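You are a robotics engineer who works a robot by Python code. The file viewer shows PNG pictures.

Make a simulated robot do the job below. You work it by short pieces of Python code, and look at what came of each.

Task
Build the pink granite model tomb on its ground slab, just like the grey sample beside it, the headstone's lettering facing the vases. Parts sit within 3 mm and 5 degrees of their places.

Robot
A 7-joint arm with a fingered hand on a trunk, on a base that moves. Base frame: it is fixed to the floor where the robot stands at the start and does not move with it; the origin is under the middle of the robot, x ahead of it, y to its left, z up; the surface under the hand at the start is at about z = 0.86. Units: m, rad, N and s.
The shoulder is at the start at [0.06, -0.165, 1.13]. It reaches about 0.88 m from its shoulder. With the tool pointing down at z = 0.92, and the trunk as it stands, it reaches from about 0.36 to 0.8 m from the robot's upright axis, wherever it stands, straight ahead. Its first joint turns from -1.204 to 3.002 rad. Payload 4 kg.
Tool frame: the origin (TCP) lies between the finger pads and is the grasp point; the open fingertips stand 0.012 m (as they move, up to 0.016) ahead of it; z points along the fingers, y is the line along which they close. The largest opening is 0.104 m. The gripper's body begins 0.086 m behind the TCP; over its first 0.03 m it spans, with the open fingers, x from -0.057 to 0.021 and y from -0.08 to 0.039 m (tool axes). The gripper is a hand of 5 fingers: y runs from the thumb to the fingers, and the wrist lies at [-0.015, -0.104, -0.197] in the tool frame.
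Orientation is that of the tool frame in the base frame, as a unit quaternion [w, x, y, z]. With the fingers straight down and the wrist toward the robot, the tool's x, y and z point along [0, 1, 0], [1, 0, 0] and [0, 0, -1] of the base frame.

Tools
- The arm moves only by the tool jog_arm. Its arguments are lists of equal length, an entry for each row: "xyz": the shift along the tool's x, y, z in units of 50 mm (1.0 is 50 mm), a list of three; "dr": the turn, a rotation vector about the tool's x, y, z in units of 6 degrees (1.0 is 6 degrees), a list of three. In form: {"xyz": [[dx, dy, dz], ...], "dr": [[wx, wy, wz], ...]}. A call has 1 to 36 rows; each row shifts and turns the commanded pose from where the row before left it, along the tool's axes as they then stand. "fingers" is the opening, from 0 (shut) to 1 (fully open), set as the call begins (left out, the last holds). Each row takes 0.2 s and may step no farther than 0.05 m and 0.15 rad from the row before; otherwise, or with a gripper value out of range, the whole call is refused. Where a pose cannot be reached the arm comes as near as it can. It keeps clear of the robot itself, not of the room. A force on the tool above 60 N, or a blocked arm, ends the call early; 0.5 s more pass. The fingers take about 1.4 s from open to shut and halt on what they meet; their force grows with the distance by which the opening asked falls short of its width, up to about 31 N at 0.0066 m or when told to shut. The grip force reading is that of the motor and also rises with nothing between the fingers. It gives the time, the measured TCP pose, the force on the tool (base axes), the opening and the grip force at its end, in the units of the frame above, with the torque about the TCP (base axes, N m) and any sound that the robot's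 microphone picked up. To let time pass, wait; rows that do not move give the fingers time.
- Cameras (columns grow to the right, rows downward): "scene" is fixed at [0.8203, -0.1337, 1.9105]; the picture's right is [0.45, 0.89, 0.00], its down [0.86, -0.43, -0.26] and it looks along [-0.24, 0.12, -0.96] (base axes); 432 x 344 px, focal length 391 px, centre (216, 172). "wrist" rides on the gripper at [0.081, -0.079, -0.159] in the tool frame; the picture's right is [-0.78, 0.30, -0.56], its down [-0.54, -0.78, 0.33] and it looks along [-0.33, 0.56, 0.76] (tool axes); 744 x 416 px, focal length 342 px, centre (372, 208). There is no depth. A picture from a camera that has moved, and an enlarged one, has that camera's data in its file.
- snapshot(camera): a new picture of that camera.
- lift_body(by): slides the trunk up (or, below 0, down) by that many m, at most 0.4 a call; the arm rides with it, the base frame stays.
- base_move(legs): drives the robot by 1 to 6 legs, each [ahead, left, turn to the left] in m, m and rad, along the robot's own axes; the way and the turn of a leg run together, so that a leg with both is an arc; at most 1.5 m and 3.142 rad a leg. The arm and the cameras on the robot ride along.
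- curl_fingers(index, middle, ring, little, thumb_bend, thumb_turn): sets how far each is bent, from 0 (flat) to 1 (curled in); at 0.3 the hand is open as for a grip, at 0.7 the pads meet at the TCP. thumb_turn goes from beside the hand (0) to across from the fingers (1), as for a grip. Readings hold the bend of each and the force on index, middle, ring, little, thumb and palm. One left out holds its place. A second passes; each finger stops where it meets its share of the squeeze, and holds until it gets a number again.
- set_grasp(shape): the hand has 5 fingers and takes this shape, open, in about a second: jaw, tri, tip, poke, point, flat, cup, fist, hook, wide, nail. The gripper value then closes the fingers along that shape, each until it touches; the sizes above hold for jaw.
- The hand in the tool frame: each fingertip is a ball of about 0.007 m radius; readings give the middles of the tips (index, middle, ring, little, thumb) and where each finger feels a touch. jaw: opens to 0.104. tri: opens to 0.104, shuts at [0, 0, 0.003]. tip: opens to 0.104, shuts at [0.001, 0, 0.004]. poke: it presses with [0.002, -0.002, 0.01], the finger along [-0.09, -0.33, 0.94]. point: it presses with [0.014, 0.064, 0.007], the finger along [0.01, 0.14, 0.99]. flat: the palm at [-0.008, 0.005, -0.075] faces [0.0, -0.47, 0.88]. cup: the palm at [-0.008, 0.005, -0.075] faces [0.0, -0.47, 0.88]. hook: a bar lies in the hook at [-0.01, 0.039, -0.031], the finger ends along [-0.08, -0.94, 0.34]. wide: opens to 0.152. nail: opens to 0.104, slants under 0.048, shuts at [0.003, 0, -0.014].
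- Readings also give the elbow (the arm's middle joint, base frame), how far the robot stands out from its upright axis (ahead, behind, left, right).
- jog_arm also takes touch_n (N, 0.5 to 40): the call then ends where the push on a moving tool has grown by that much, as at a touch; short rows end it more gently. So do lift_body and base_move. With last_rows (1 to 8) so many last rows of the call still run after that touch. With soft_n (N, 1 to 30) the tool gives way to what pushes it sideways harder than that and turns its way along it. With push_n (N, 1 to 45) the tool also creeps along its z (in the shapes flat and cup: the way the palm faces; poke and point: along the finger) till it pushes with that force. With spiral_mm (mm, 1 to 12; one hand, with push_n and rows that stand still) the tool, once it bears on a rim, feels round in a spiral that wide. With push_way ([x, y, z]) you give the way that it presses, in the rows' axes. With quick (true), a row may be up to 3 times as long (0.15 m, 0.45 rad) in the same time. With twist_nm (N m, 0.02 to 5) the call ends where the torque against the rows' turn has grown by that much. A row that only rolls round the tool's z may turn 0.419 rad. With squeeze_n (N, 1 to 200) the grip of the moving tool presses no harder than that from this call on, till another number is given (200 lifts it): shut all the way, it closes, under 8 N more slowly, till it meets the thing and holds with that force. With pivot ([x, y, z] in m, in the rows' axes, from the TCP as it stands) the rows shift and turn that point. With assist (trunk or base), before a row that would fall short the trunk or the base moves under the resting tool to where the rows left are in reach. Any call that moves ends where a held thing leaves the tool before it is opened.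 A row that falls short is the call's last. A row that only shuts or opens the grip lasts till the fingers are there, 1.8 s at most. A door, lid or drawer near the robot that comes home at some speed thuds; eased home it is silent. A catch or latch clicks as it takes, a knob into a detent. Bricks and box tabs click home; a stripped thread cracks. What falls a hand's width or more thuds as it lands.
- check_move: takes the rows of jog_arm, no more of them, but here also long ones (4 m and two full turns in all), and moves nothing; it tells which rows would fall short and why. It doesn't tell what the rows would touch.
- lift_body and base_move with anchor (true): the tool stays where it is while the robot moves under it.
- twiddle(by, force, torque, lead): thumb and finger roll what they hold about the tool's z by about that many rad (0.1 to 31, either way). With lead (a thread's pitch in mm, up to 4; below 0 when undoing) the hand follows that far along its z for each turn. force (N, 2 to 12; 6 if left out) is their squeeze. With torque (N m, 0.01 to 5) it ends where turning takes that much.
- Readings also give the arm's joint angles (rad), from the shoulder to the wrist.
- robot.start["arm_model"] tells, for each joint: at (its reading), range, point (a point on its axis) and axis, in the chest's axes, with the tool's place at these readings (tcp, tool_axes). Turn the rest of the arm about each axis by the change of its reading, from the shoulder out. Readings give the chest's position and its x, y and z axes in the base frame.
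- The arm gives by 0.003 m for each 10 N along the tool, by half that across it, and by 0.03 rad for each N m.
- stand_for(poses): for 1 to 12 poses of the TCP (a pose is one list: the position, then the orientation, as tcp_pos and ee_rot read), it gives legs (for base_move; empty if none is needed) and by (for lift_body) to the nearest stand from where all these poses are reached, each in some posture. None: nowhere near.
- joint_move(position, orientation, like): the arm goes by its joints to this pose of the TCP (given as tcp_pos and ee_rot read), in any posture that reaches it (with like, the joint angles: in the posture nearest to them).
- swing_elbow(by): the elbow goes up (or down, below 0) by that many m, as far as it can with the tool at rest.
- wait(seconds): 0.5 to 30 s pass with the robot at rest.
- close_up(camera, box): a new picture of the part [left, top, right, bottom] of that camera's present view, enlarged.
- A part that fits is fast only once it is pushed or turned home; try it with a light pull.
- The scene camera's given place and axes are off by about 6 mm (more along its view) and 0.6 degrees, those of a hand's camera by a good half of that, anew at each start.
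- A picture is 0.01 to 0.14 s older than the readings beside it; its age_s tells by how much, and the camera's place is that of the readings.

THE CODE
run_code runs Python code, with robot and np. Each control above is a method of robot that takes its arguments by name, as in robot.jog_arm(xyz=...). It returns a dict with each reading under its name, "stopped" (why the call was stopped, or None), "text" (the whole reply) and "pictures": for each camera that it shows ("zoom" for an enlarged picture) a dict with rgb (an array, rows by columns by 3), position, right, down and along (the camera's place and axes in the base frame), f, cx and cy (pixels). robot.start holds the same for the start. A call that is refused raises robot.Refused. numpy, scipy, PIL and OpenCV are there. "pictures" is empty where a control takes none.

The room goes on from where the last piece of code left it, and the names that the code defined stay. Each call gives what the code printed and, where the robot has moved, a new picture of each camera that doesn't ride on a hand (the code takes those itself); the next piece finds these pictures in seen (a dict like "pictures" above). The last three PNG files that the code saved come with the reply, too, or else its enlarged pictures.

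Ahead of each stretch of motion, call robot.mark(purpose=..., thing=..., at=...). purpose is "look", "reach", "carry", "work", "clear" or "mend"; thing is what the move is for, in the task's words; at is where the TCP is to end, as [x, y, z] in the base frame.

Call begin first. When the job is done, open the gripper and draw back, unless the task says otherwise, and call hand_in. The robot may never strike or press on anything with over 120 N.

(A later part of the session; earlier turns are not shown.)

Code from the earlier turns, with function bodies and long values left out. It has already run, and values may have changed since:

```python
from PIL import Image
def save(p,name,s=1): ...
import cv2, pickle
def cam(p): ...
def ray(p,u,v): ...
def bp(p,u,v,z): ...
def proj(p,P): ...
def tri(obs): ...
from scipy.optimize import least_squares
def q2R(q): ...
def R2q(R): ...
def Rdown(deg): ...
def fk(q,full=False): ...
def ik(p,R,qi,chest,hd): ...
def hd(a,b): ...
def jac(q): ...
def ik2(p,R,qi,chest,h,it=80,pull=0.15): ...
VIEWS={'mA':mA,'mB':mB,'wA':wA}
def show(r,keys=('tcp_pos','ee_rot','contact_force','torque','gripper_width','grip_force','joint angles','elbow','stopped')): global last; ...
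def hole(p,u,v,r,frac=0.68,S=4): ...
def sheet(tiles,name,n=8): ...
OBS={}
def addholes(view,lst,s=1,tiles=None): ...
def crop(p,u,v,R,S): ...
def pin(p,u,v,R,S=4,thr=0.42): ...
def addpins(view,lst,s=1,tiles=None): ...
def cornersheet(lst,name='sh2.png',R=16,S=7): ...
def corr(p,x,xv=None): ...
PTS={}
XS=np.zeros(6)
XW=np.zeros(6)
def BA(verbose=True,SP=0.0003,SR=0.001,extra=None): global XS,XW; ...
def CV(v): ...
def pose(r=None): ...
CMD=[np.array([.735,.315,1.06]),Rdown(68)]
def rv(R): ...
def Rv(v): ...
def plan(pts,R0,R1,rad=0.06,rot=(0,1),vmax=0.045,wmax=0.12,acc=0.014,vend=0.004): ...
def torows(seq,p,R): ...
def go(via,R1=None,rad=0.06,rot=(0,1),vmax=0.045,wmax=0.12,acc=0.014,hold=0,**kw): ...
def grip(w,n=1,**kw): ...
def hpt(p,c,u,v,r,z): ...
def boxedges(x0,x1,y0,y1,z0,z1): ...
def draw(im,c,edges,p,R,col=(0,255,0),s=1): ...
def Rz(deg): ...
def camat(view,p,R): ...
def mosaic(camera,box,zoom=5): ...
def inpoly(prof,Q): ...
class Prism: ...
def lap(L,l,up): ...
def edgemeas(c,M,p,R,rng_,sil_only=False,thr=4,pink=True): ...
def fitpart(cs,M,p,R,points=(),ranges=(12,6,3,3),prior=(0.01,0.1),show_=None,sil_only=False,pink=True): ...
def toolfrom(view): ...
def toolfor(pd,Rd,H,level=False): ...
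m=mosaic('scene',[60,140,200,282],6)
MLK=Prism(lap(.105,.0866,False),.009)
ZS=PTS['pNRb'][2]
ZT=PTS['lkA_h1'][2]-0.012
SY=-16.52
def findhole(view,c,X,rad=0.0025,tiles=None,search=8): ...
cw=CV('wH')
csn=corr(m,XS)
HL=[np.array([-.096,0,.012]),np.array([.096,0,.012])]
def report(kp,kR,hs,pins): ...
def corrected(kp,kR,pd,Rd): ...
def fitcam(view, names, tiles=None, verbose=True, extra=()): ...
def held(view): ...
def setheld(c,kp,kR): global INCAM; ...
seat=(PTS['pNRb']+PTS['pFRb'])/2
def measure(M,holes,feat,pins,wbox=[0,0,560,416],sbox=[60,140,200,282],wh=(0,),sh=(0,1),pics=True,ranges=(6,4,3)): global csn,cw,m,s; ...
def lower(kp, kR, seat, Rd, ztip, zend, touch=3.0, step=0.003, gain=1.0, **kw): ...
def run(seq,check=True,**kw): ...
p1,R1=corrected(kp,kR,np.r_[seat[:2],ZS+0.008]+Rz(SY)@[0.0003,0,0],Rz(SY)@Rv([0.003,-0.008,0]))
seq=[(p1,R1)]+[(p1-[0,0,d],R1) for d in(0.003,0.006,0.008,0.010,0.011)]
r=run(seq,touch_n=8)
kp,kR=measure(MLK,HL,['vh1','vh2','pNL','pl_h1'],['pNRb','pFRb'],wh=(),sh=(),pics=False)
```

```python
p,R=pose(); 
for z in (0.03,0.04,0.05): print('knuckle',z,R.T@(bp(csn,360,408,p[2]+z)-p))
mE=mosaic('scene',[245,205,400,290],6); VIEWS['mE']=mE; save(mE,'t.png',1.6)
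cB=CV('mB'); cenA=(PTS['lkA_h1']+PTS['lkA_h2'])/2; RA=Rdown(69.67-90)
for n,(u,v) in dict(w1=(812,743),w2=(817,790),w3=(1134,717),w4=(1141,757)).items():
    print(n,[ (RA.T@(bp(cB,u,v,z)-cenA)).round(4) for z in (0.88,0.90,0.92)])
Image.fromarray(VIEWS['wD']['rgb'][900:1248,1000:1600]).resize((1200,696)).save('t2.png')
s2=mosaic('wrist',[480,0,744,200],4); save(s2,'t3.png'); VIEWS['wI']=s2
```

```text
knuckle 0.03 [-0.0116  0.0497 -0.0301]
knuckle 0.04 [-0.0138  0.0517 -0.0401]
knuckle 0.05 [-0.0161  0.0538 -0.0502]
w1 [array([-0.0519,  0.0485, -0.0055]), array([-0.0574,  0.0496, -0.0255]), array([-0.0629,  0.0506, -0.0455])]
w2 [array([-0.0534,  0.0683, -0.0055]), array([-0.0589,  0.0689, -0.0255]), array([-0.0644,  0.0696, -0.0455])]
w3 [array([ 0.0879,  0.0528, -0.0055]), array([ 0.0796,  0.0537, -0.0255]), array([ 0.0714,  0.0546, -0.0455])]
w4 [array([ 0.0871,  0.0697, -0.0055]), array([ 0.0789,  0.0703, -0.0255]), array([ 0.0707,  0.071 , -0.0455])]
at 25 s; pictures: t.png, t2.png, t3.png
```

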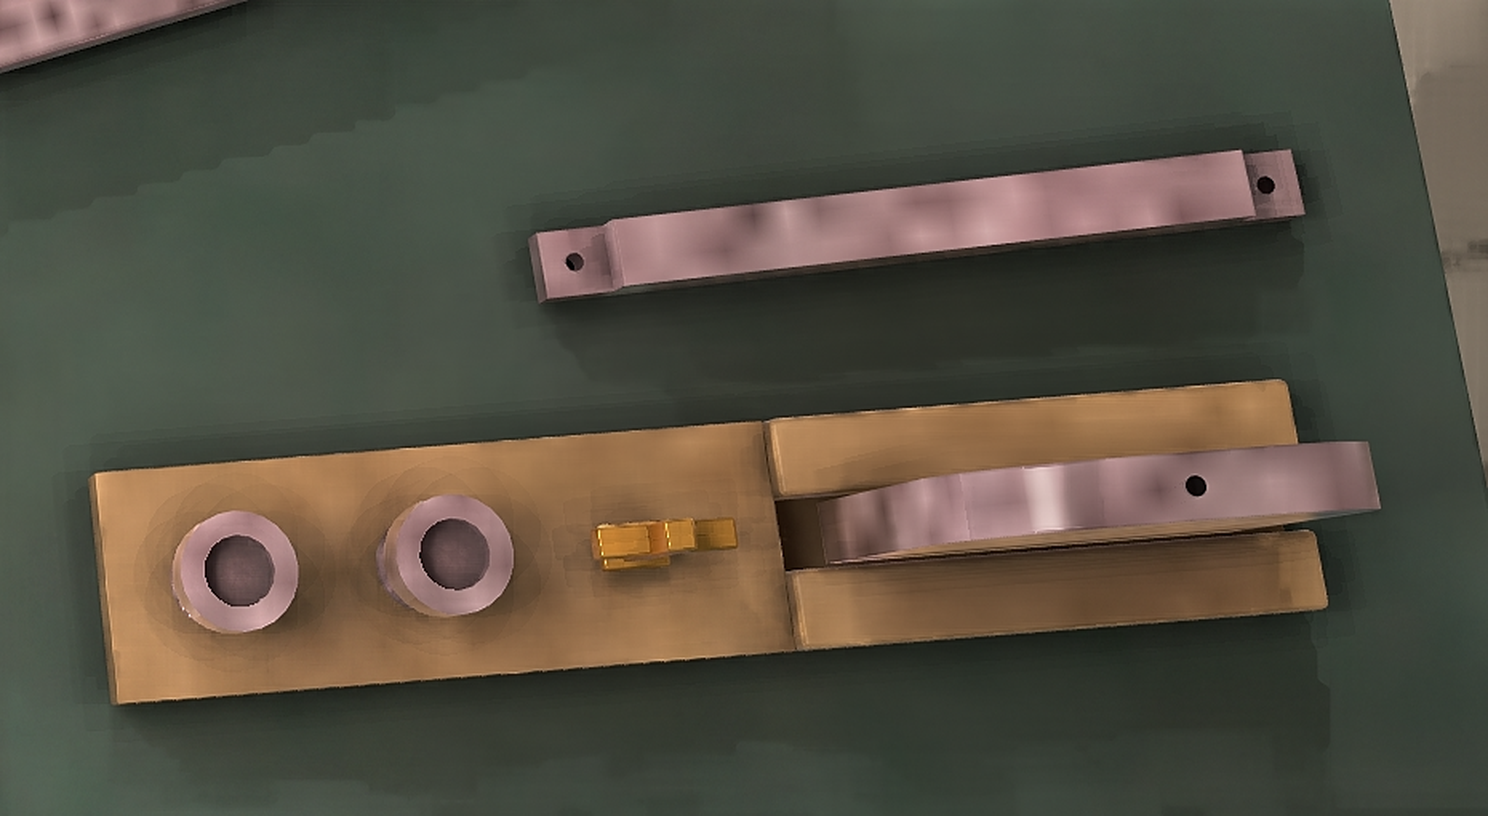

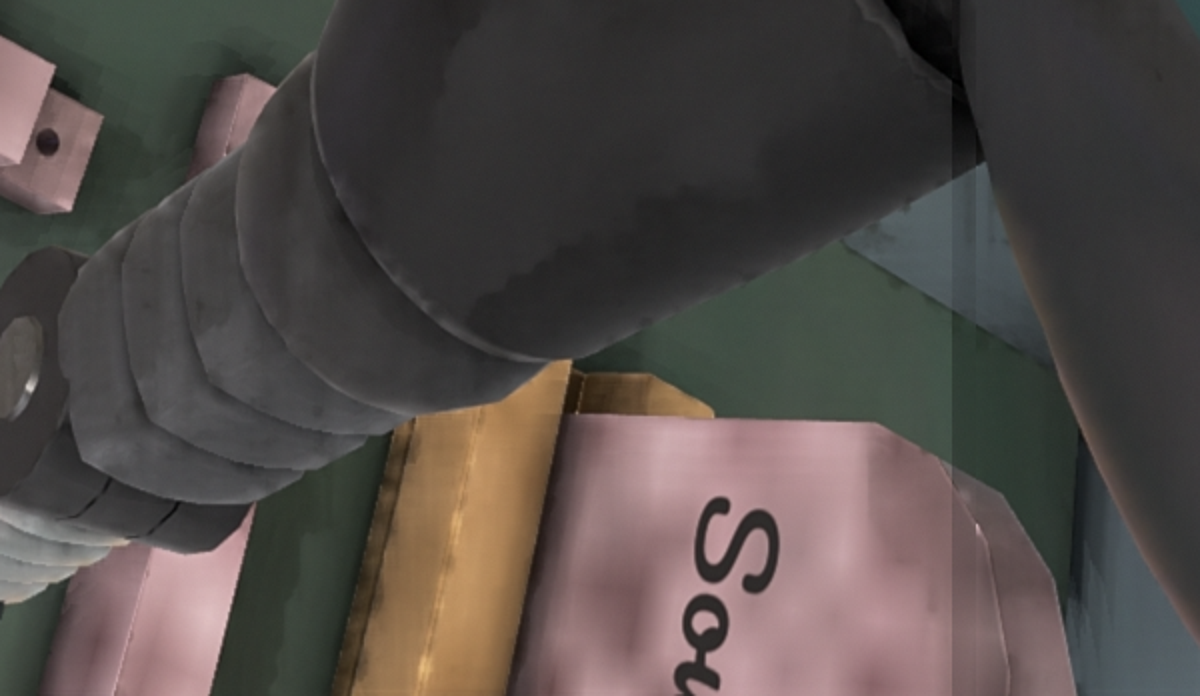

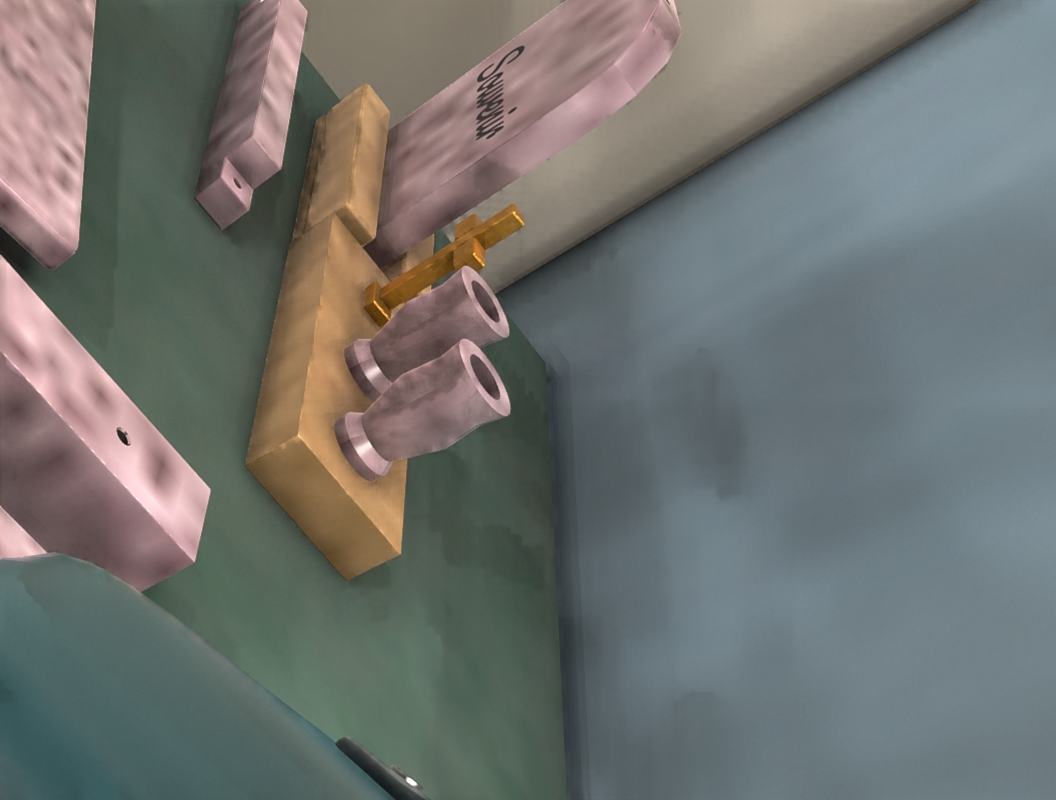

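```python
cI=dict(s2,position=cw['position'],right=cw['right'],down=cw['down'],along=cw['along'],cx=s2['cx']-.5,cy=s2['cy']-.5); cE=CV('mE')
for n,(a,b) in dict(wall1=((343,205),(773/1.6,419/1.6)),wall2=((368,85),(1286/1.6,380/1.6)),wall3=((377,231),(783/1.6,495/1.6)),rk1=((299,435),(97/1.6,473/1.6)),rk2=((401,553),(118/1.6,703/1.6)),crtop=((518,214),(680/1.6,535/1.6)),v1=((485,376),(240/1.6,570/1.6))).items():
    X,res=tri([(cI,*a),(cE,*b)]); print(n,X,res,'kerb frame',(RA.T@(X-cenA)).round(4))
for z in (0.95,1.0): 
    for u,v in[(1368,441),(1380,508),(925,480)]: print(z,RA.T@(bp(cE,u/1.6,v/1.6,z)-cenA))
Image.fromarray(s2['rgb'][170:500,310:560]).resize((1000,1320),Image.LANCZOS).save('t.png')
```

```text
wall1 [0.8667 0.1495 0.885 ] [0.0004 0.0004] kerb frame [-0.0529  0.0487 -0.0104]
wall2 [0.9198 0.2762 0.8869] [0.0012 0.0012] kerb frame [ 0.0844  0.0544 -0.0124]
wall3 [0.884  0.1415 0.8885] [0.0008 0.0008] kerb frame [-0.0544  0.0676 -0.014 ]
rk1 [ 0.7982 -0.0185  0.8816] [0.0003 0.0003] kerb frame [-0.2342  0.0429 -0.0071]
rk2 [ 0.8529 -0.0413  0.8819] [0. 0.] kerb frame [-0.2366  0.102  -0.0074]
crtop [0.8783 0.0995 0.9371] [0.0001 0.0001] kerb frame [-0.0957  0.0769 -0.0626]
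v1 [ 0.8366 -0.0022  0.9258] [0.0001 0.0001] kerb frame [-0.2056  0.0731 -0.0513]
0.95 [ 0.0759  0.0732 -0.0755]
0.95 [ 0.0751  0.0896 -0.0755]
0.95 [-0.0358  0.0706 -0.0755]
1.0 [ 0.0544  0.0747 -0.1255]
1.0 [ 0.0537  0.0902 -0.1255]
1.0 [-0.0515  0.0722 -0.1255]
at 25 s; pictures: t.png
```

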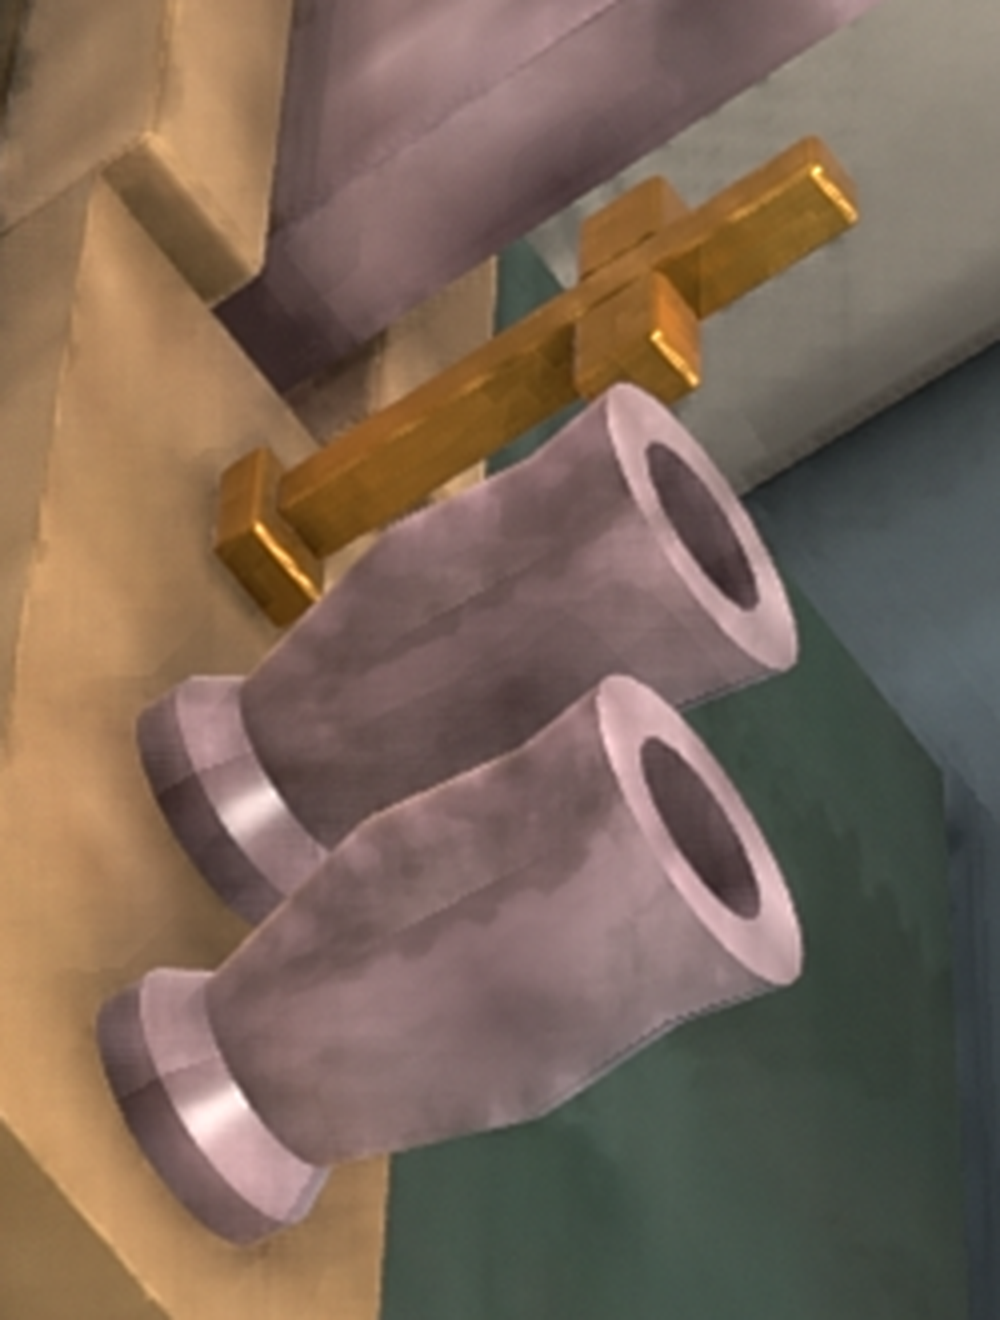

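```python
def release(w,up=0.035,thing='',R1=None,**kw):
    robot.mark(purpose='clear',thing=thing,at=(CMD[0]+[0,0,up]).tolist())
    seq=[(CMD[0].copy(),CMD[1].copy())]+plan([CMD[0],CMD[0]+[0,0,up]],CMD[1],CMD[1] if R1 is None else R1,acc=0.014)
    return run(seq,fingers=float(w),**kw)
r=release(0.36,0.035,'long kerb')
RA=Rdown(69.67-90); tgt=cenA+0.004*RA[:,0]; tgt[2]=ZT+0.0175
robot.mark(purpose='reach',thing='second long kerb',at=tgt.tolist())
r=go([np.r_[CMD[0][:2]+[0.02,0.04],0.985],tgt+[0,0,0.105]-0.035*RA[:,1]-0.03*RA[:,0],tgt+[0,0,0.04]],RA,rad=[0.05,0.08],rot=(0.05,0.8))
s=mosaic('wrist',[0,0,560,416],3); VIEWS['wJ']=s; c=corr(s,XW); im=s['rgb'].copy()
draw(im,c,MLK.edges,np.r_[cenA[:2],ZT],Rz(69.67)); Image.fromarray(im).resize((1260,936),Image.LANCZOS).save('t.png')
```

```text
tcp_pos [0.5204, -0.3232, 0.9305]; ee_rot [-0.007, 0.124, 0.992, 0.0]; contact_force [-0.8, 1.1, -0.2]; torque [-0.01, 0.05, 0.01]; gripper_width 0.0345; grip_force 0.2; joint angles [1.112, 1.155, -1.192, 1.161, 2.051, -1.588, -1.768]; elbow [0.2291, -0.2751, 1.1723]; stopped None; 
rows 4 t 28.3 err mm [-0.2 -2.4  2.2] mrad [-2.4  1.7  4.1] mean None
tcp_pos [0.8372, 0.2215, 0.9202]; ee_rot [-0.001, 0.82, 0.572, 0.0]; contact_force [0.4, -0.3, -0.3]; torque [0.0, -0.04, 0.0]; gripper_width 0.0346; grip_force 0.0; joint angles [1.26, -0.122, -1.522, 1.246, 0.618, -1.403, 1.379]; elbow [0.5322, -0.0074, 1.131]; stopped None; 
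rows 21 t 33.5 err mm [-3.6  1.8  0.2] mrad [1.6 1.1 2.2] mean None
at 34 s; pictures: scene, t.png
```

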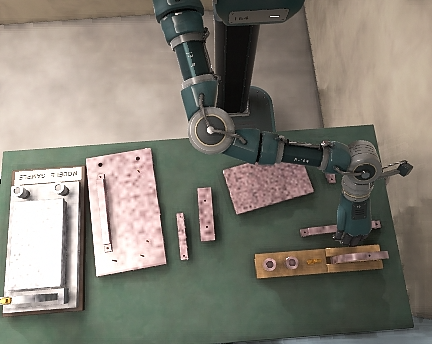

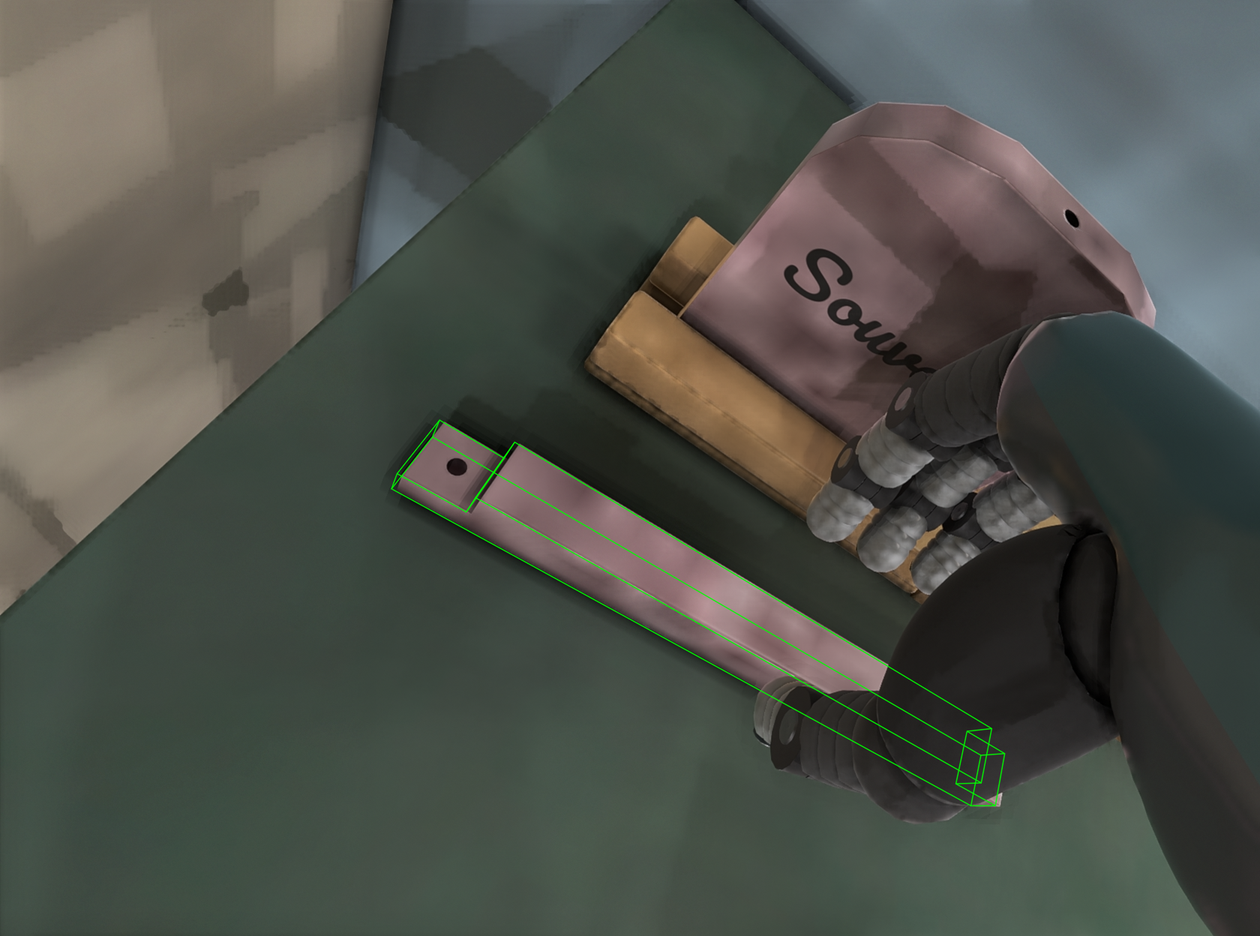

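```python
T=[]; addholes('wJ',[('hs_h',1072,218,8),('lkA_h2',457,466,9.5)],.75,T); sheet(T,'sh.png')
X,res=tri([(CV('mB'),*OBS[('mB','hs_h')][:2]),(corr(s,XW),*OBS[('wJ','hs_h')][:2])]); print('headstone hole',X,res)
def sync(view=None):
    p,R=pose()
    if view is not None:
        p2,R2=toolfrom(view); p=(p+p2)/2; R=Rv(rv(R2@R.T)/2)@R
    CMD[0]=p; CMD[1]=Rv(rv(R@CMD[1].T)*0.6)@CMD[1]
sync(s)
RA=Rdown(69.67-90+3); tgt=cenA+0.0035*RA[:,0]-0.0005*RA[:,1]; tgt[2]=ZT+0.0175
r=go([tgt],RA,acc=0.01)
r=grip(0.0,2)
s=mosaic('wrist',[100,100,520,416],3); VIEWS['wK']=s; c=corr(s,XW)
kp,kR=np.r_[cenA[:2],ZT],Rz(69.67+180)
kp,kR=fitpart([c],MLK,kp,kR,points=[(c,HL[0],*findhole(s,c,kp+kR@HL[0],search=20),0.4)],ranges=(20,12,6,3,3),show_=['t.png'])
setheld(c,kp,kR); tp,tR=toolfrom(s); HOLD=(tR.T@(kp-tp),tR.T@kR); print(HOLD)
```

```text
wJ hs_h 1428.9 291.0 [12.7 27.5]
wJ lkA_h2 608.8 622.1 [23.2 27.4]
headstone hole [0.9192 0.2008 0.9946] [0.0002 0.0002]
tcp_pos [0.8407, 0.2192, 0.8786]; ee_rot [-0.003, 0.806, 0.592, -0.001]; contact_force [0.6, -0.3, -0.6]; torque [-0.02, 0.01, -0.01]; gripper_width 0.0346; grip_force 0.2; joint angles [1.211, -0.117, -1.571, 1.192, 0.593, -1.293, 1.349]; elbow [0.5292, -0.0054, 1.1167]; stopped None; 
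rows 4 t 34.7 err mm [ 0.7 -0.3 -1.4] mrad [ 3.6  5.2 -1.3] mean None
tcp_pos [0.8405, 0.2173, 0.8795]; ee_rot [-0.002, 0.806, 0.592, -0.001]; contact_force [0.1, -0.4, 0.3]; gripper_width 0.0088; grip_force 30.6; finger forces [18.9, 5.5, 5.8, 0.0, 30.4, 0.0]; fingertips [[0.0129, 0.0117, 0.0037], [-0.011, 0.0112, 0.0025], [-0.0284, 0.0106, 0.0015], [-0.0439, 0.0076, -0.0125], [0.0019, -0.0162, 0.0035]]; stopped None; 
fit [0.8443 0.2145 0.8595] ypr [-112.96   -0.61    3.52] n [89] sd [0.29 0.08 0.54 7.81 8.94 3.83] pts [[0.0, -0.0]]
(array([-0.0023,  0.0053,  0.0194]), array([[-0.9951, -0.0975,  0.0176],
       [-0.0985,  0.993 , -0.0656],
       [-0.0111, -0.067 , -0.9977]]))
at 36 s; pictures: scene, sh.png, t.png
```

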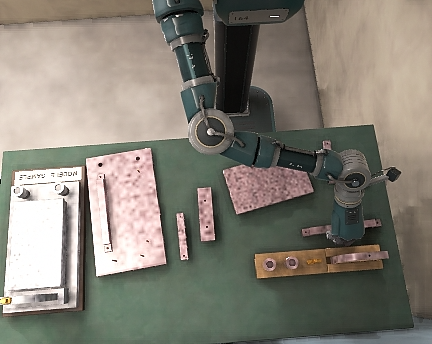

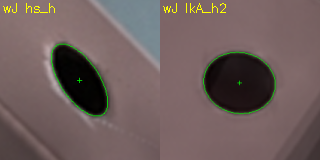

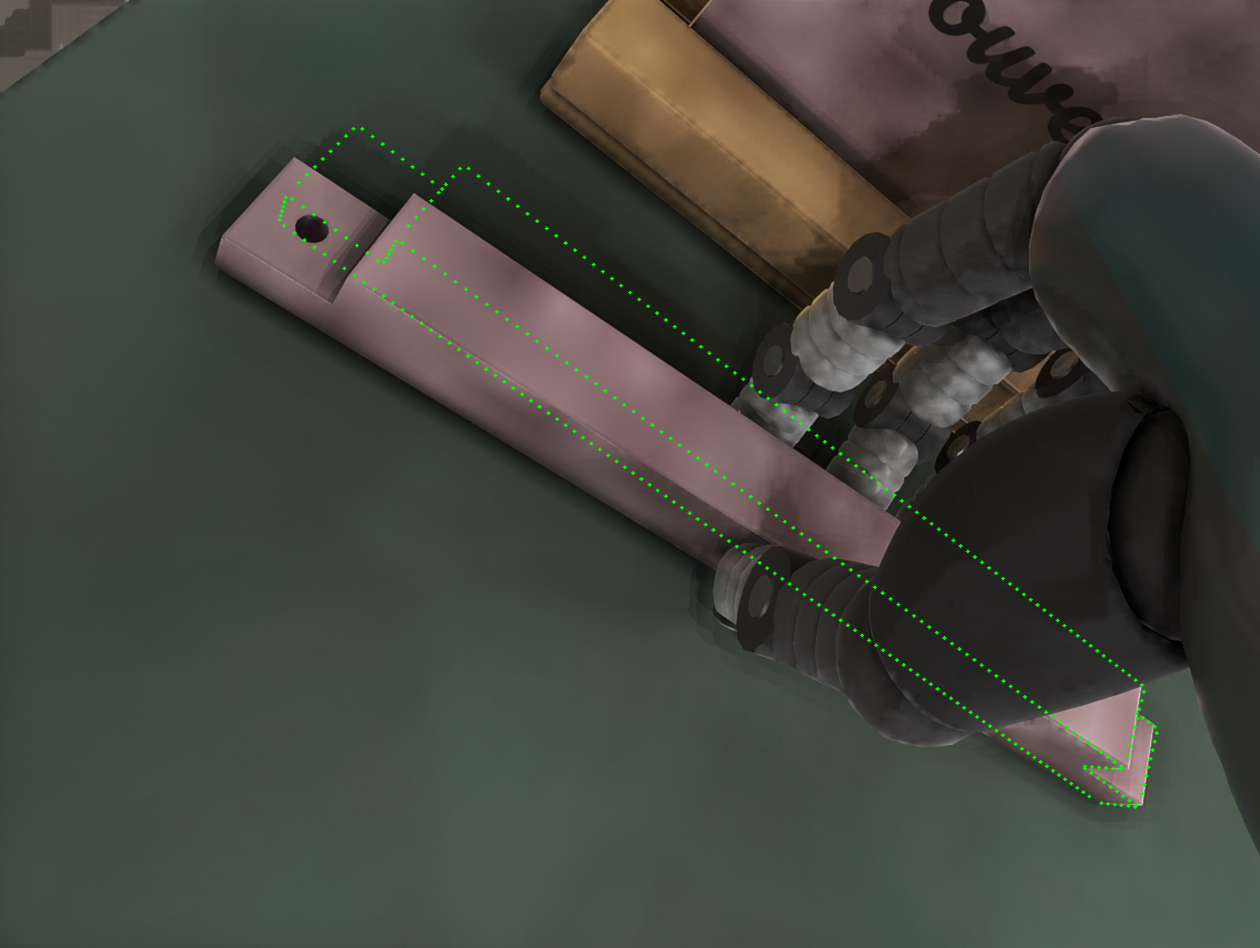

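```python
a=hole(s,311,228,15)
kp,kR=fitpart([c],MLK,np.r_[cenA[:2],ZT],Rz(69.67+180),points=[(c,HL[0],a[0],a[1],0.4),(c,[-.105,.009,.012],294,157,2),(c,[.0866,-.009,.024],1128,768,3)],ranges=(8,4,3))
setheld(c,kp,kR); tp,tR=toolfrom(s); HOLD=(tR.T@(kp-tp),tR.T@kR); print(HOLD)
seat=(PTS['pNLb']+PTS['pFLb'])/2
hp,hR=toolfor(seat+[0,0,0.031],Rz(SY),HOLD,True); print(hp)
robot.mark(purpose='carry',thing='second long kerb',at=(hp-[0,0,0.031]).tolist())
r=go([CMD[0]+[0,0,0.095]-0.02*RA[:,1],np.r_[hp[:2],0.975],hp],hR,rad=[0.06,0.04],rot=(0.15,0.9),hold=1,squeeze_n=18)
print(r['finger forces'],r['fingertips'])
s=mosaic('wrist',[0,0,560,416],3); save(s,'t.png',0.75)
m=mosaic('scene',[60,140,200,282],6); save(m,'t2.png',1.0)
```

```text
fit [0.8378 0.2196 0.8625] ypr [-109.23   -0.05   -0.19] n [257] sd [0.07 0.04 0.15 1.69 3.55 1.  ] pts [[-0.0, -0.1], [-0.4, -0.5], [0.9, 0.4]]
(array([ 0.0007, -0.0024,  0.0164]), array([[-0.9994, -0.0334,  0.0016],
       [-0.0334,  0.9994, -0.0021],
       [-0.0016, -0.0022, -1.    ]]))
[ 0.554  -0.2222  0.9259]
tcp_pos [0.5554, -0.2249, 0.9252]; ee_rot [-0.001, 0.127, 0.992, 0.0]; contact_force [-0.2, -0.5, -2.6]; torque [0.02, 0.02, 0.01]; gripper_width 0.0073; grip_force 17.5; joint angles [1.18, 1.162, -1.349, 1.478, 2.079, -1.351, -1.532]; elbow [0.2317, -0.2729, 1.1757]; stopped None; 
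rows 21 t 41.3 err mm [ 1.4 -2.7 -0.7] mrad [0.3 2.  0.2] mean None
[11.0, 2.8, 4.2, 0.1, 18.0, 0.1] [[0.0055, 0.012, 0.0055], [-0.01, 0.0123, 0.0032], [-0.0266, 0.0092, 0.0013], [-0.0439, 0.0076, -0.0125], [0.0008, -0.015, 0.0037]]
at 41 s; pictures: scene, t.png, t2.png
```

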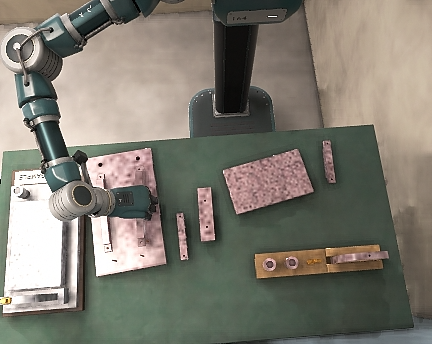

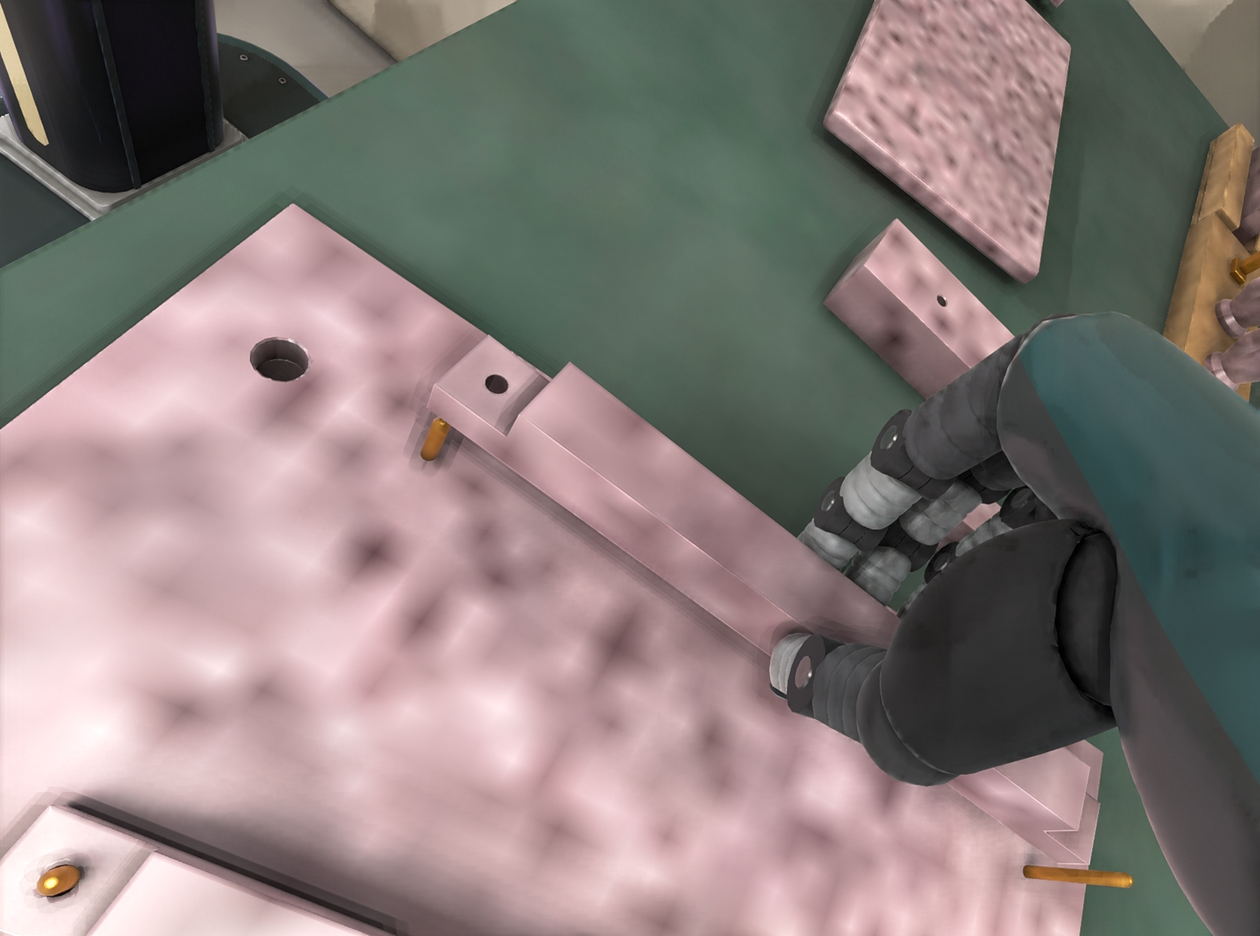

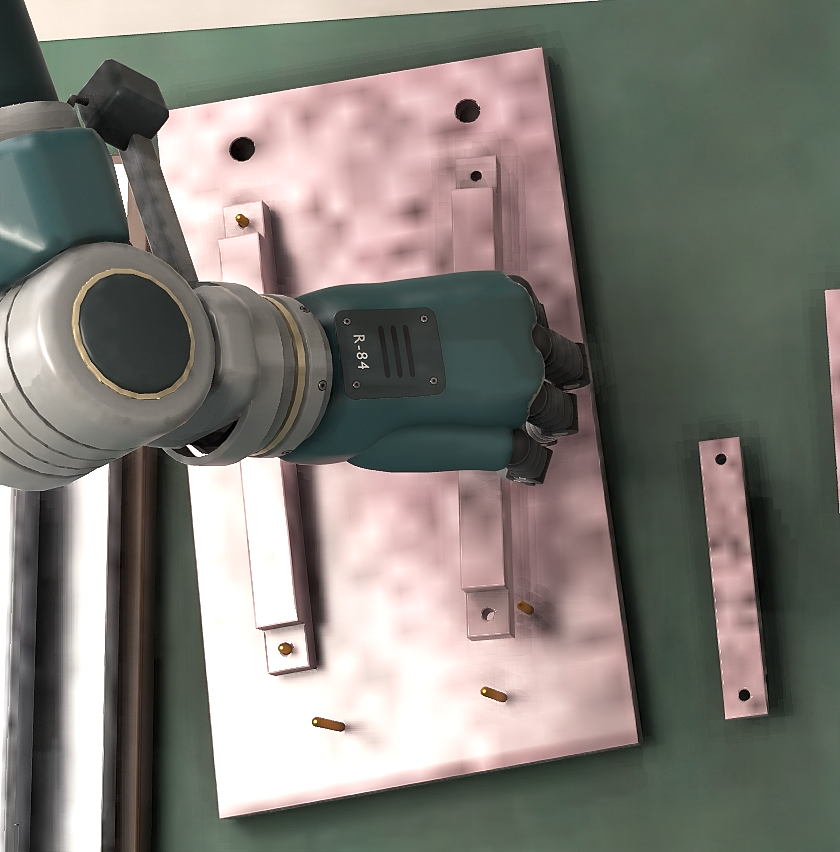

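```python
T=[]; cw,ob=fitcam(s,['vh2','pNLb','pPL','pl_h1'],T); csn=corr(m,XS)
def hp_(view,c,X,u,v,r,sg=0.4):
    a=hole(view,u,v,r); T.append(('',a[3])); return (c,X,a[0],a[1],sg)
pts=[hp_(s,cw,HL[0],497/.75,383/.75,15),hp_(m,csn,HL[0],476,176,5.5),hp_(m,csn,HL[1],488,614,6,0.8),(cw,[.0866,-.009,.024],1079/.75,830/.75,3)]
sheet(T,'sh.png')
kp,kR=fitpart([cw,csn],MLK,*held(s),points=pts,ranges=(6,4,3),show_=['t.png','t2.png']); setheld(cw,kp,kR)
report(kp,kR,HL,['pNLb','pFLb'])
```

```text
cam [ 0.6  -0.37 -1.71  1.29 -0.15 -0.9 ] [('vh2', [0.4, -0.1]), ('pNLb', [-0.3, 1.4]), ('pPLt', [-0.2, 0.1]), ('pPLb', [-0.2, 0.9]), ('pl_h1', [-0.1, -1.0])]
fit [ 0.5573 -0.2276  0.9079] ypr [-21.67  -1.77  -1.2 ] n [270, 258] sd [0.04 0.04 0.07 2.68 1.21 0.5 ] pts [[-0.1, -0.1], [0.1, 0.1], [-0.4, -0.1], [-0.7, 1.7]]
pNLb underside hole - pin foot (along, across, up) mm [ 5.61  6.77 26.31]
pFLb underside hole - pin foot (along, across, up) mm [  4.83 -10.46  32.24]
at 41 s; pictures: sh.png, t.png, t2.png
```

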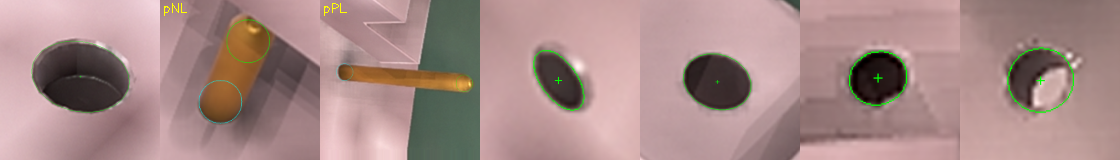

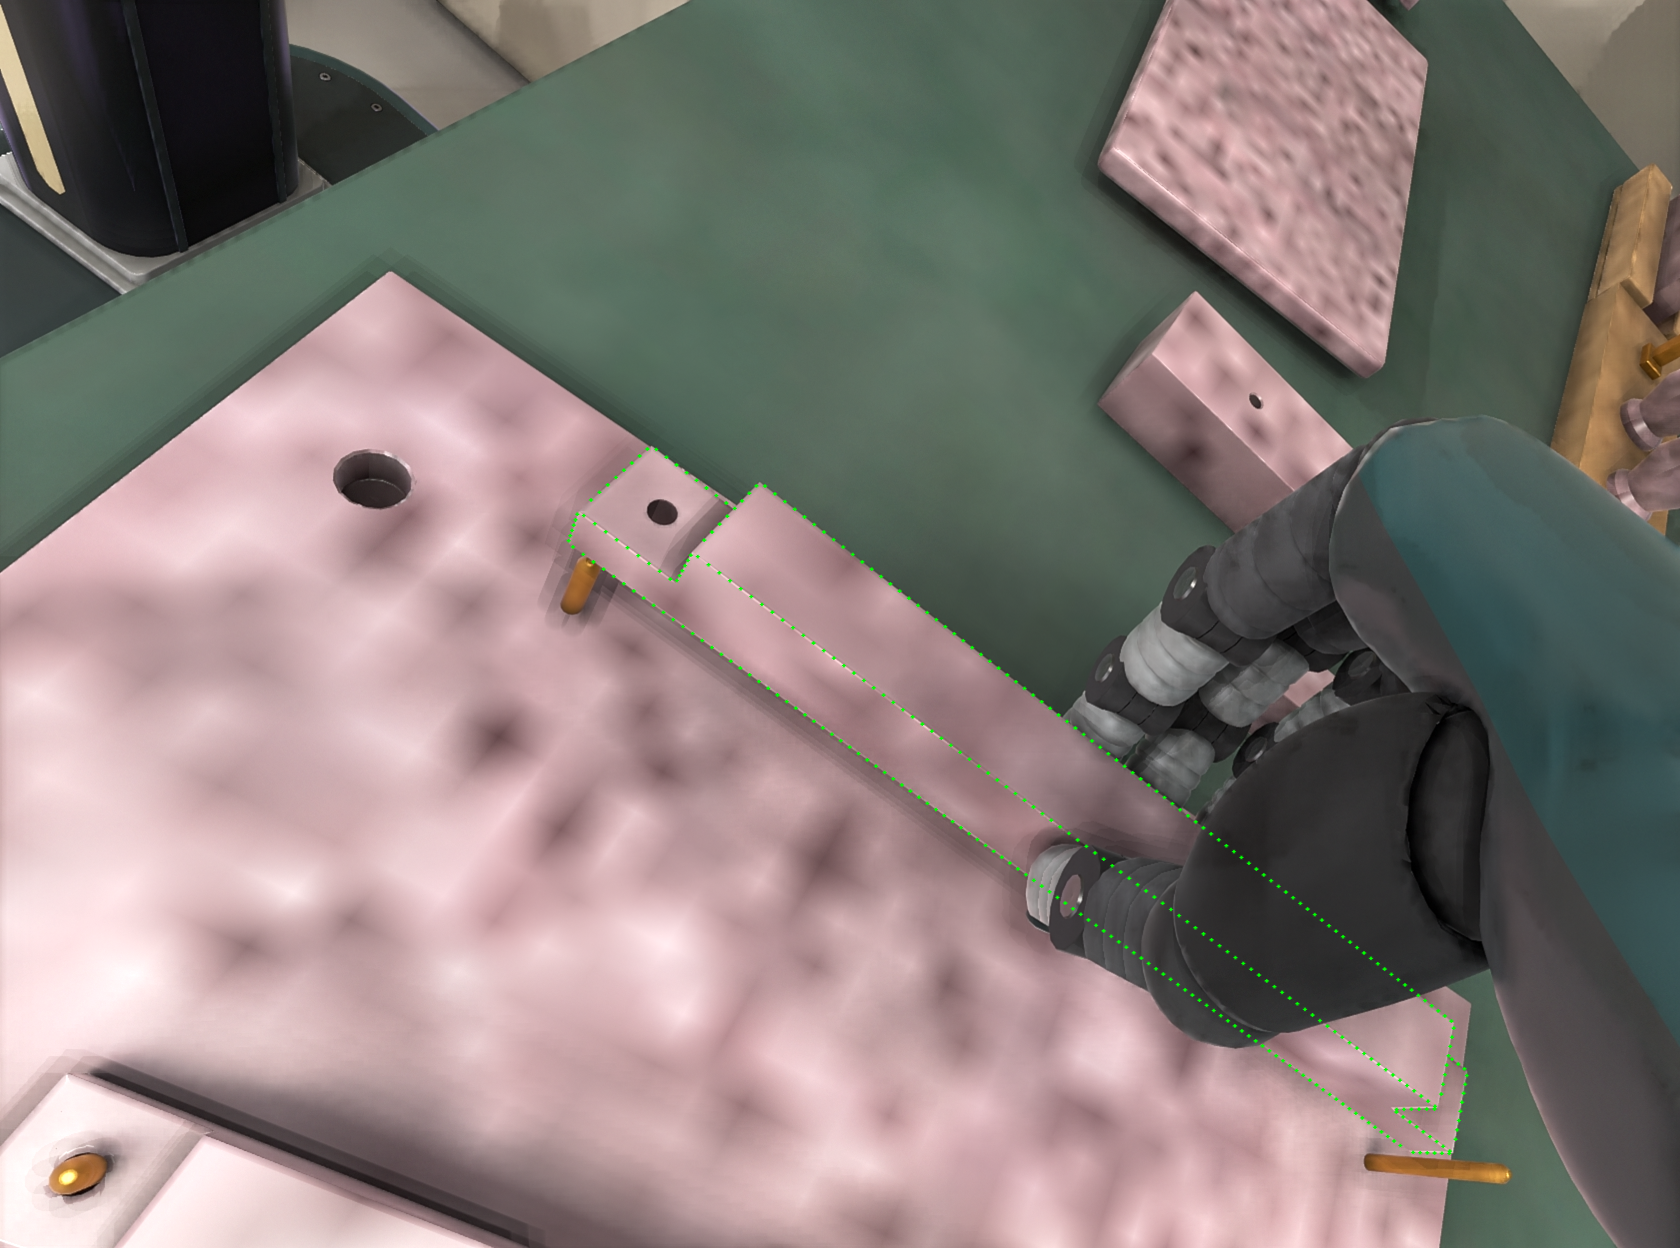

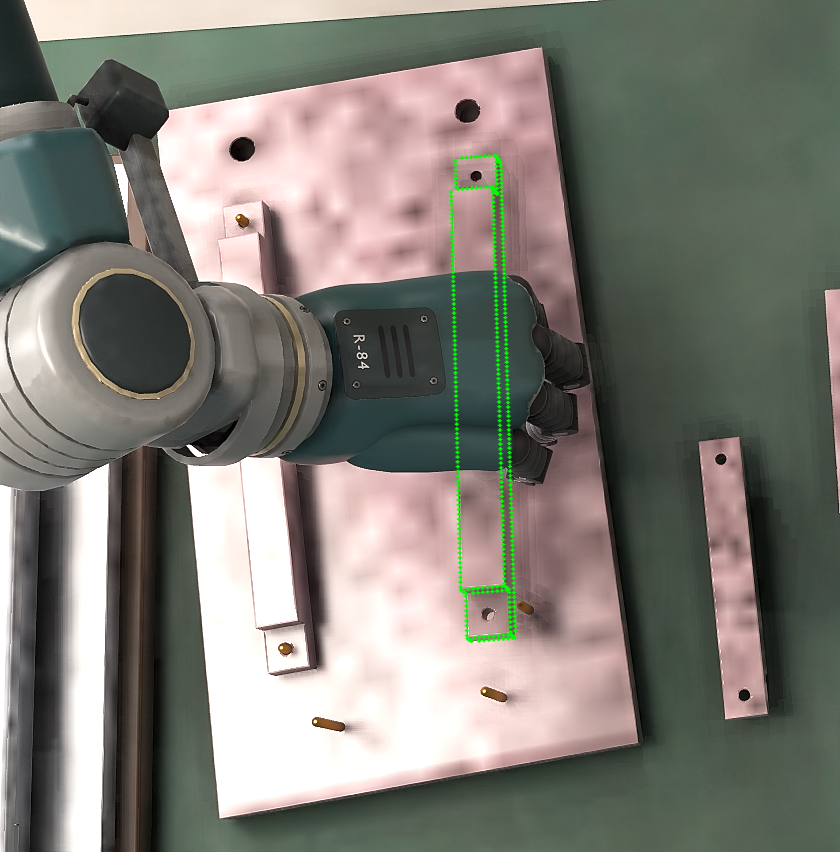

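```python
p1,R1=corrected(kp,kR,seat+[0,0,0.025],Rz(SY))
r=go([p1],R1,vmax=0.004,wmax=0.04,acc=0.003,hold=2); print(r['finger forces'],r['fingertips'])
kp,kR=measure(MLK,HL,['vh2','pPL','pl_h1'],['pNLb','pFLb'],pics=False)
```

```text
tcp_pos [0.5503, -0.2202, 0.9229]; ee_rot [-0.013, 0.082, 0.996, 0.013]; contact_force [0.6, 0.1, -2.0]; torque [-0.02, 0.02, 0.01]; gripper_width 0.0077; grip_force 17.9; joint angles [1.176, 1.127, -1.349, 1.431, 2.096, -1.431, -1.602]; elbow [0.2396, -0.2753, 1.1747]; stopped None; 
rows 5 t 42.4 err mm [ 0.8 -0.4  1. ] mrad [-0.9  0.2  0.3] mean [-0.36, 0.23, -1.57]
[11.3, 2.6, 4.3, 0.0, 18.2, 0.0] [[0.0053, 0.012, 0.005], [-0.01, 0.0123, 0.0032], [-0.0263, 0.0088, 0.0001], [-0.0439, 0.0076, -0.0125], [0.0008, -0.015, 0.0037]]
cam [ 2.28  3.17  0.65 -0.74 -0.43 33.32] [('vh2', [-0.3, 0.1]), ('pPLt', [21.2, -0.3]), ('pPLb', [-45.9, -12.8]), ('pl_h1', [0.5, 21.7])]
fit [ 0.5536 -0.2192  0.8962] ypr [-14.33   8.37   0.44] n [105, 149] sd [0.1  0.14 0.26 9.06 4.13 1.27] pts [[2.3, 1.9], [-4.2, 1.2], [0.3, -9.3]]
pNLb underside hole - pin foot (along, across, up) mm [ 0.37  1.43 31.56]
pFLb underside hole - pin foot (along, across, up) mm [-1.73  8.71  3.62]
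at 42 s; pictures: scene, sh.png
```

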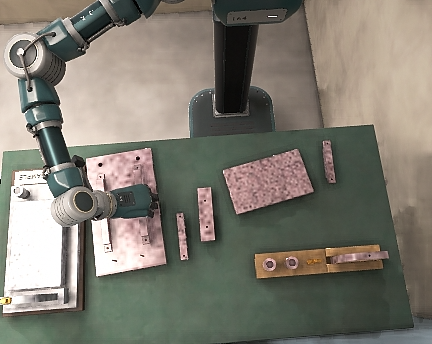

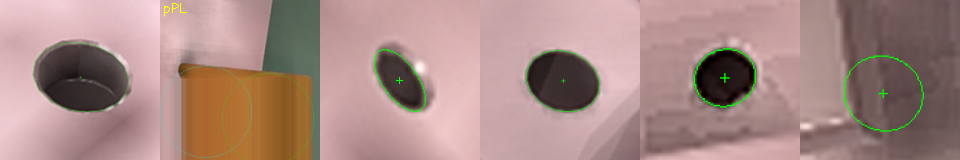

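```python
def rect(L,H): return [(-L,0),(L,0),(L,H),(-L,H)]
sc_=np.mean([PTS[n] for n in('sNR','sNL','sFR','sFL')],0); print(hd(PTS['sNR'],PTS['sFR']),hd(PTS['sNR'],PTS['sNL']))
MSL=Prism(rect(.160,.016),.090,step=0.004)
SLP,SLR=fitpart([CV('mC'),CV('wH'),CV('wA')],MSL,np.r_[sc_[:2],ZT],Rz(SY),ranges=(5,3),sil_only=True)
for v in('mC','wH'):
    c=CV(v); e=edgemeas(c,MSL,SLP,SLR,3,True); res=((proj(c,MSL.P[e[:,0].astype(int)]@SLR.T+SLP)-e[:,1:3])*e[:,3:5]).sum(1); print(v,len(e),np.percentile(np.abs(res),[50,80,95]))
print({n:(SLR.T@(PTS[n]-SLP)*1000).round(2).tolist() for n in['pNRb','pNLb','pFRb','pFLb','pPRb','pPLb','vh1','vh2']})
STATIC=[(MSL,SLP,SLR)]
def fitcam(view,names,tiles=None,verbose=True,extra=()):
    c=corr(view,XW); ob=[]; H_,W_=view['rgb'].shape[:2]
    inside=lambda a,mg: mg<a[0]<W_-mg and mg<a[1]<H_-mg
    for n in names:
        if n[0]=='p' and n[1]!='l':
            use=n[3:] or 'tb'; n=n[:3]; a,b=proj(c,PTS[n+'t']),proj(c,PTS[n+'b']); mid=(a+b)/2
            if not(inside(a,30) and inside(b,30)): continue
            try: tp_,bs,w,t=pin(view,*mid,int(np.linalg.norm(a-b)/2+24))
            except Exception as ex: print('no pin',n); continue
            if 't' in use and np.linalg.norm(a-tp_)<20: ob.append((PTS[n+'t'],*tp_,0.7,n+'t'))
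            if 'b' in use and np.linalg.norm(b-bs)<20: ob.append((PTS[n+'b'],*bs,1.0,n+'b'))
            if tiles is not None: tiles.append((n,cv2.resize(t,(160,160))))
        elif inside(proj(c,PTS[n]),45):
            ob.append((PTS[n],*findhole(view,c,PTS[n],0.0055 if n[:2]=='vh' else 0.0025,tiles),0.6,n))
    ob+=list(extra); x=np.zeros(6); E=[]
    for g in (None,10,5,3):
        if g:
            cc=corr(view,XW,x); E=[(M,p_,R_,edgemeas(cc,M,p_,R_,g,True)) for M,p_,R_ in STATIC]
        def f(x):
            cc=corr(view,XW,x)
            return np.concatenate([x[:3]/0.001,x[3:]/0.002]+[(proj(cc,X)-[u,v])/sg for X,u,v,sg,n in ob]+[((proj(cc,M.P[e[:,0].astype(int)]@R_.T+p_)-e[:,1:3])*e[:,3:5]).sum(1)*e[:,5]/3 for M,p_,R_,e in E if len(e)])
        x=least_squares(f,x,x_scale=0.001,loss='soft_l1' if g is None else 'cauchy',f_scale=1.5).x
    cc=corr(view,XW,x)
    if verbose: print('cam',(x*1000).round(2),[len(e[3]) for e in E],[(n,(proj(cc,X)-[u,v]).round(1).tolist()) for X,u,v,sg,n in ob])
    return cc,ob
cw,ob=fitcam(s,['vh2','pl_h1']); setheld(cw,seat+[0,0,0.025],Rz(SY))
kp,kR=measure(MLK,HL,['vh2','pPL','pl_h1'],['pNLb','pFLb'],pics=True)
```

```text
(np.float64(-16.53977690195006), np.float64(0.31934787120747693)) (np.float64(73.49583242160327), np.float64(0.17907339606941025))
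fit [ 0.5384 -0.2734  0.8619] ypr [-16.57  -0.04   0.1 ] n [188, 143, 92] sd [0.07 0.06 0.07 1.07 1.18 0.47] pts []
mC 165 [0.2854 2.5212 3.    ]
wH 109 [0.1554 0.3718 0.519 ]
{'pNRb': [-96.02, -51.03, 16.82], 'pNLb': [-96.11, 51.1, 16.65], 'pFRb': [95.92, -50.84, 16.69], 'pFLb': [95.81, 51.26, 16.5], 'pPRb': [130.9, -34.96, 16.62], 'pPLb': [130.84, 35.14, 16.5], 'vh1': [-134.96, -52.2, 16.84], 'vh2': [-135.01, 51.64, 16.62]}
cam [ 0.63 -0.07 -1.93 -1.01  0.2  -0.5 ] [58] [('vh2', [0.4, 0.1]), ('pl_h1', [-0.4, -0.2])]
cam [ 0.63 -0.09 -1.92 -1.01  0.25 -0.56] [58] [('vh2', [0.4, 0.1]), ('pl_h1', [-0.4, -0.2])]
fit [ 0.5537 -0.2227  0.9054] ypr [-17.    -0.34   0.32] n [274, 256] sd [0.04 0.05 0.08 2.8  1.23 0.53] pts [[-0.4, -0.1], [0.1, 0.2], [-0.0, 0.3]]
pNLb underside hole - pin foot (along, across, up) mm [ 0.34  2.53 26.28]
pFLb underside hole - pin foot (along, across, up) mm [ 0.41  0.93 27.43]
at 42 s; pictures: sh.png, t.png, t2.png
```

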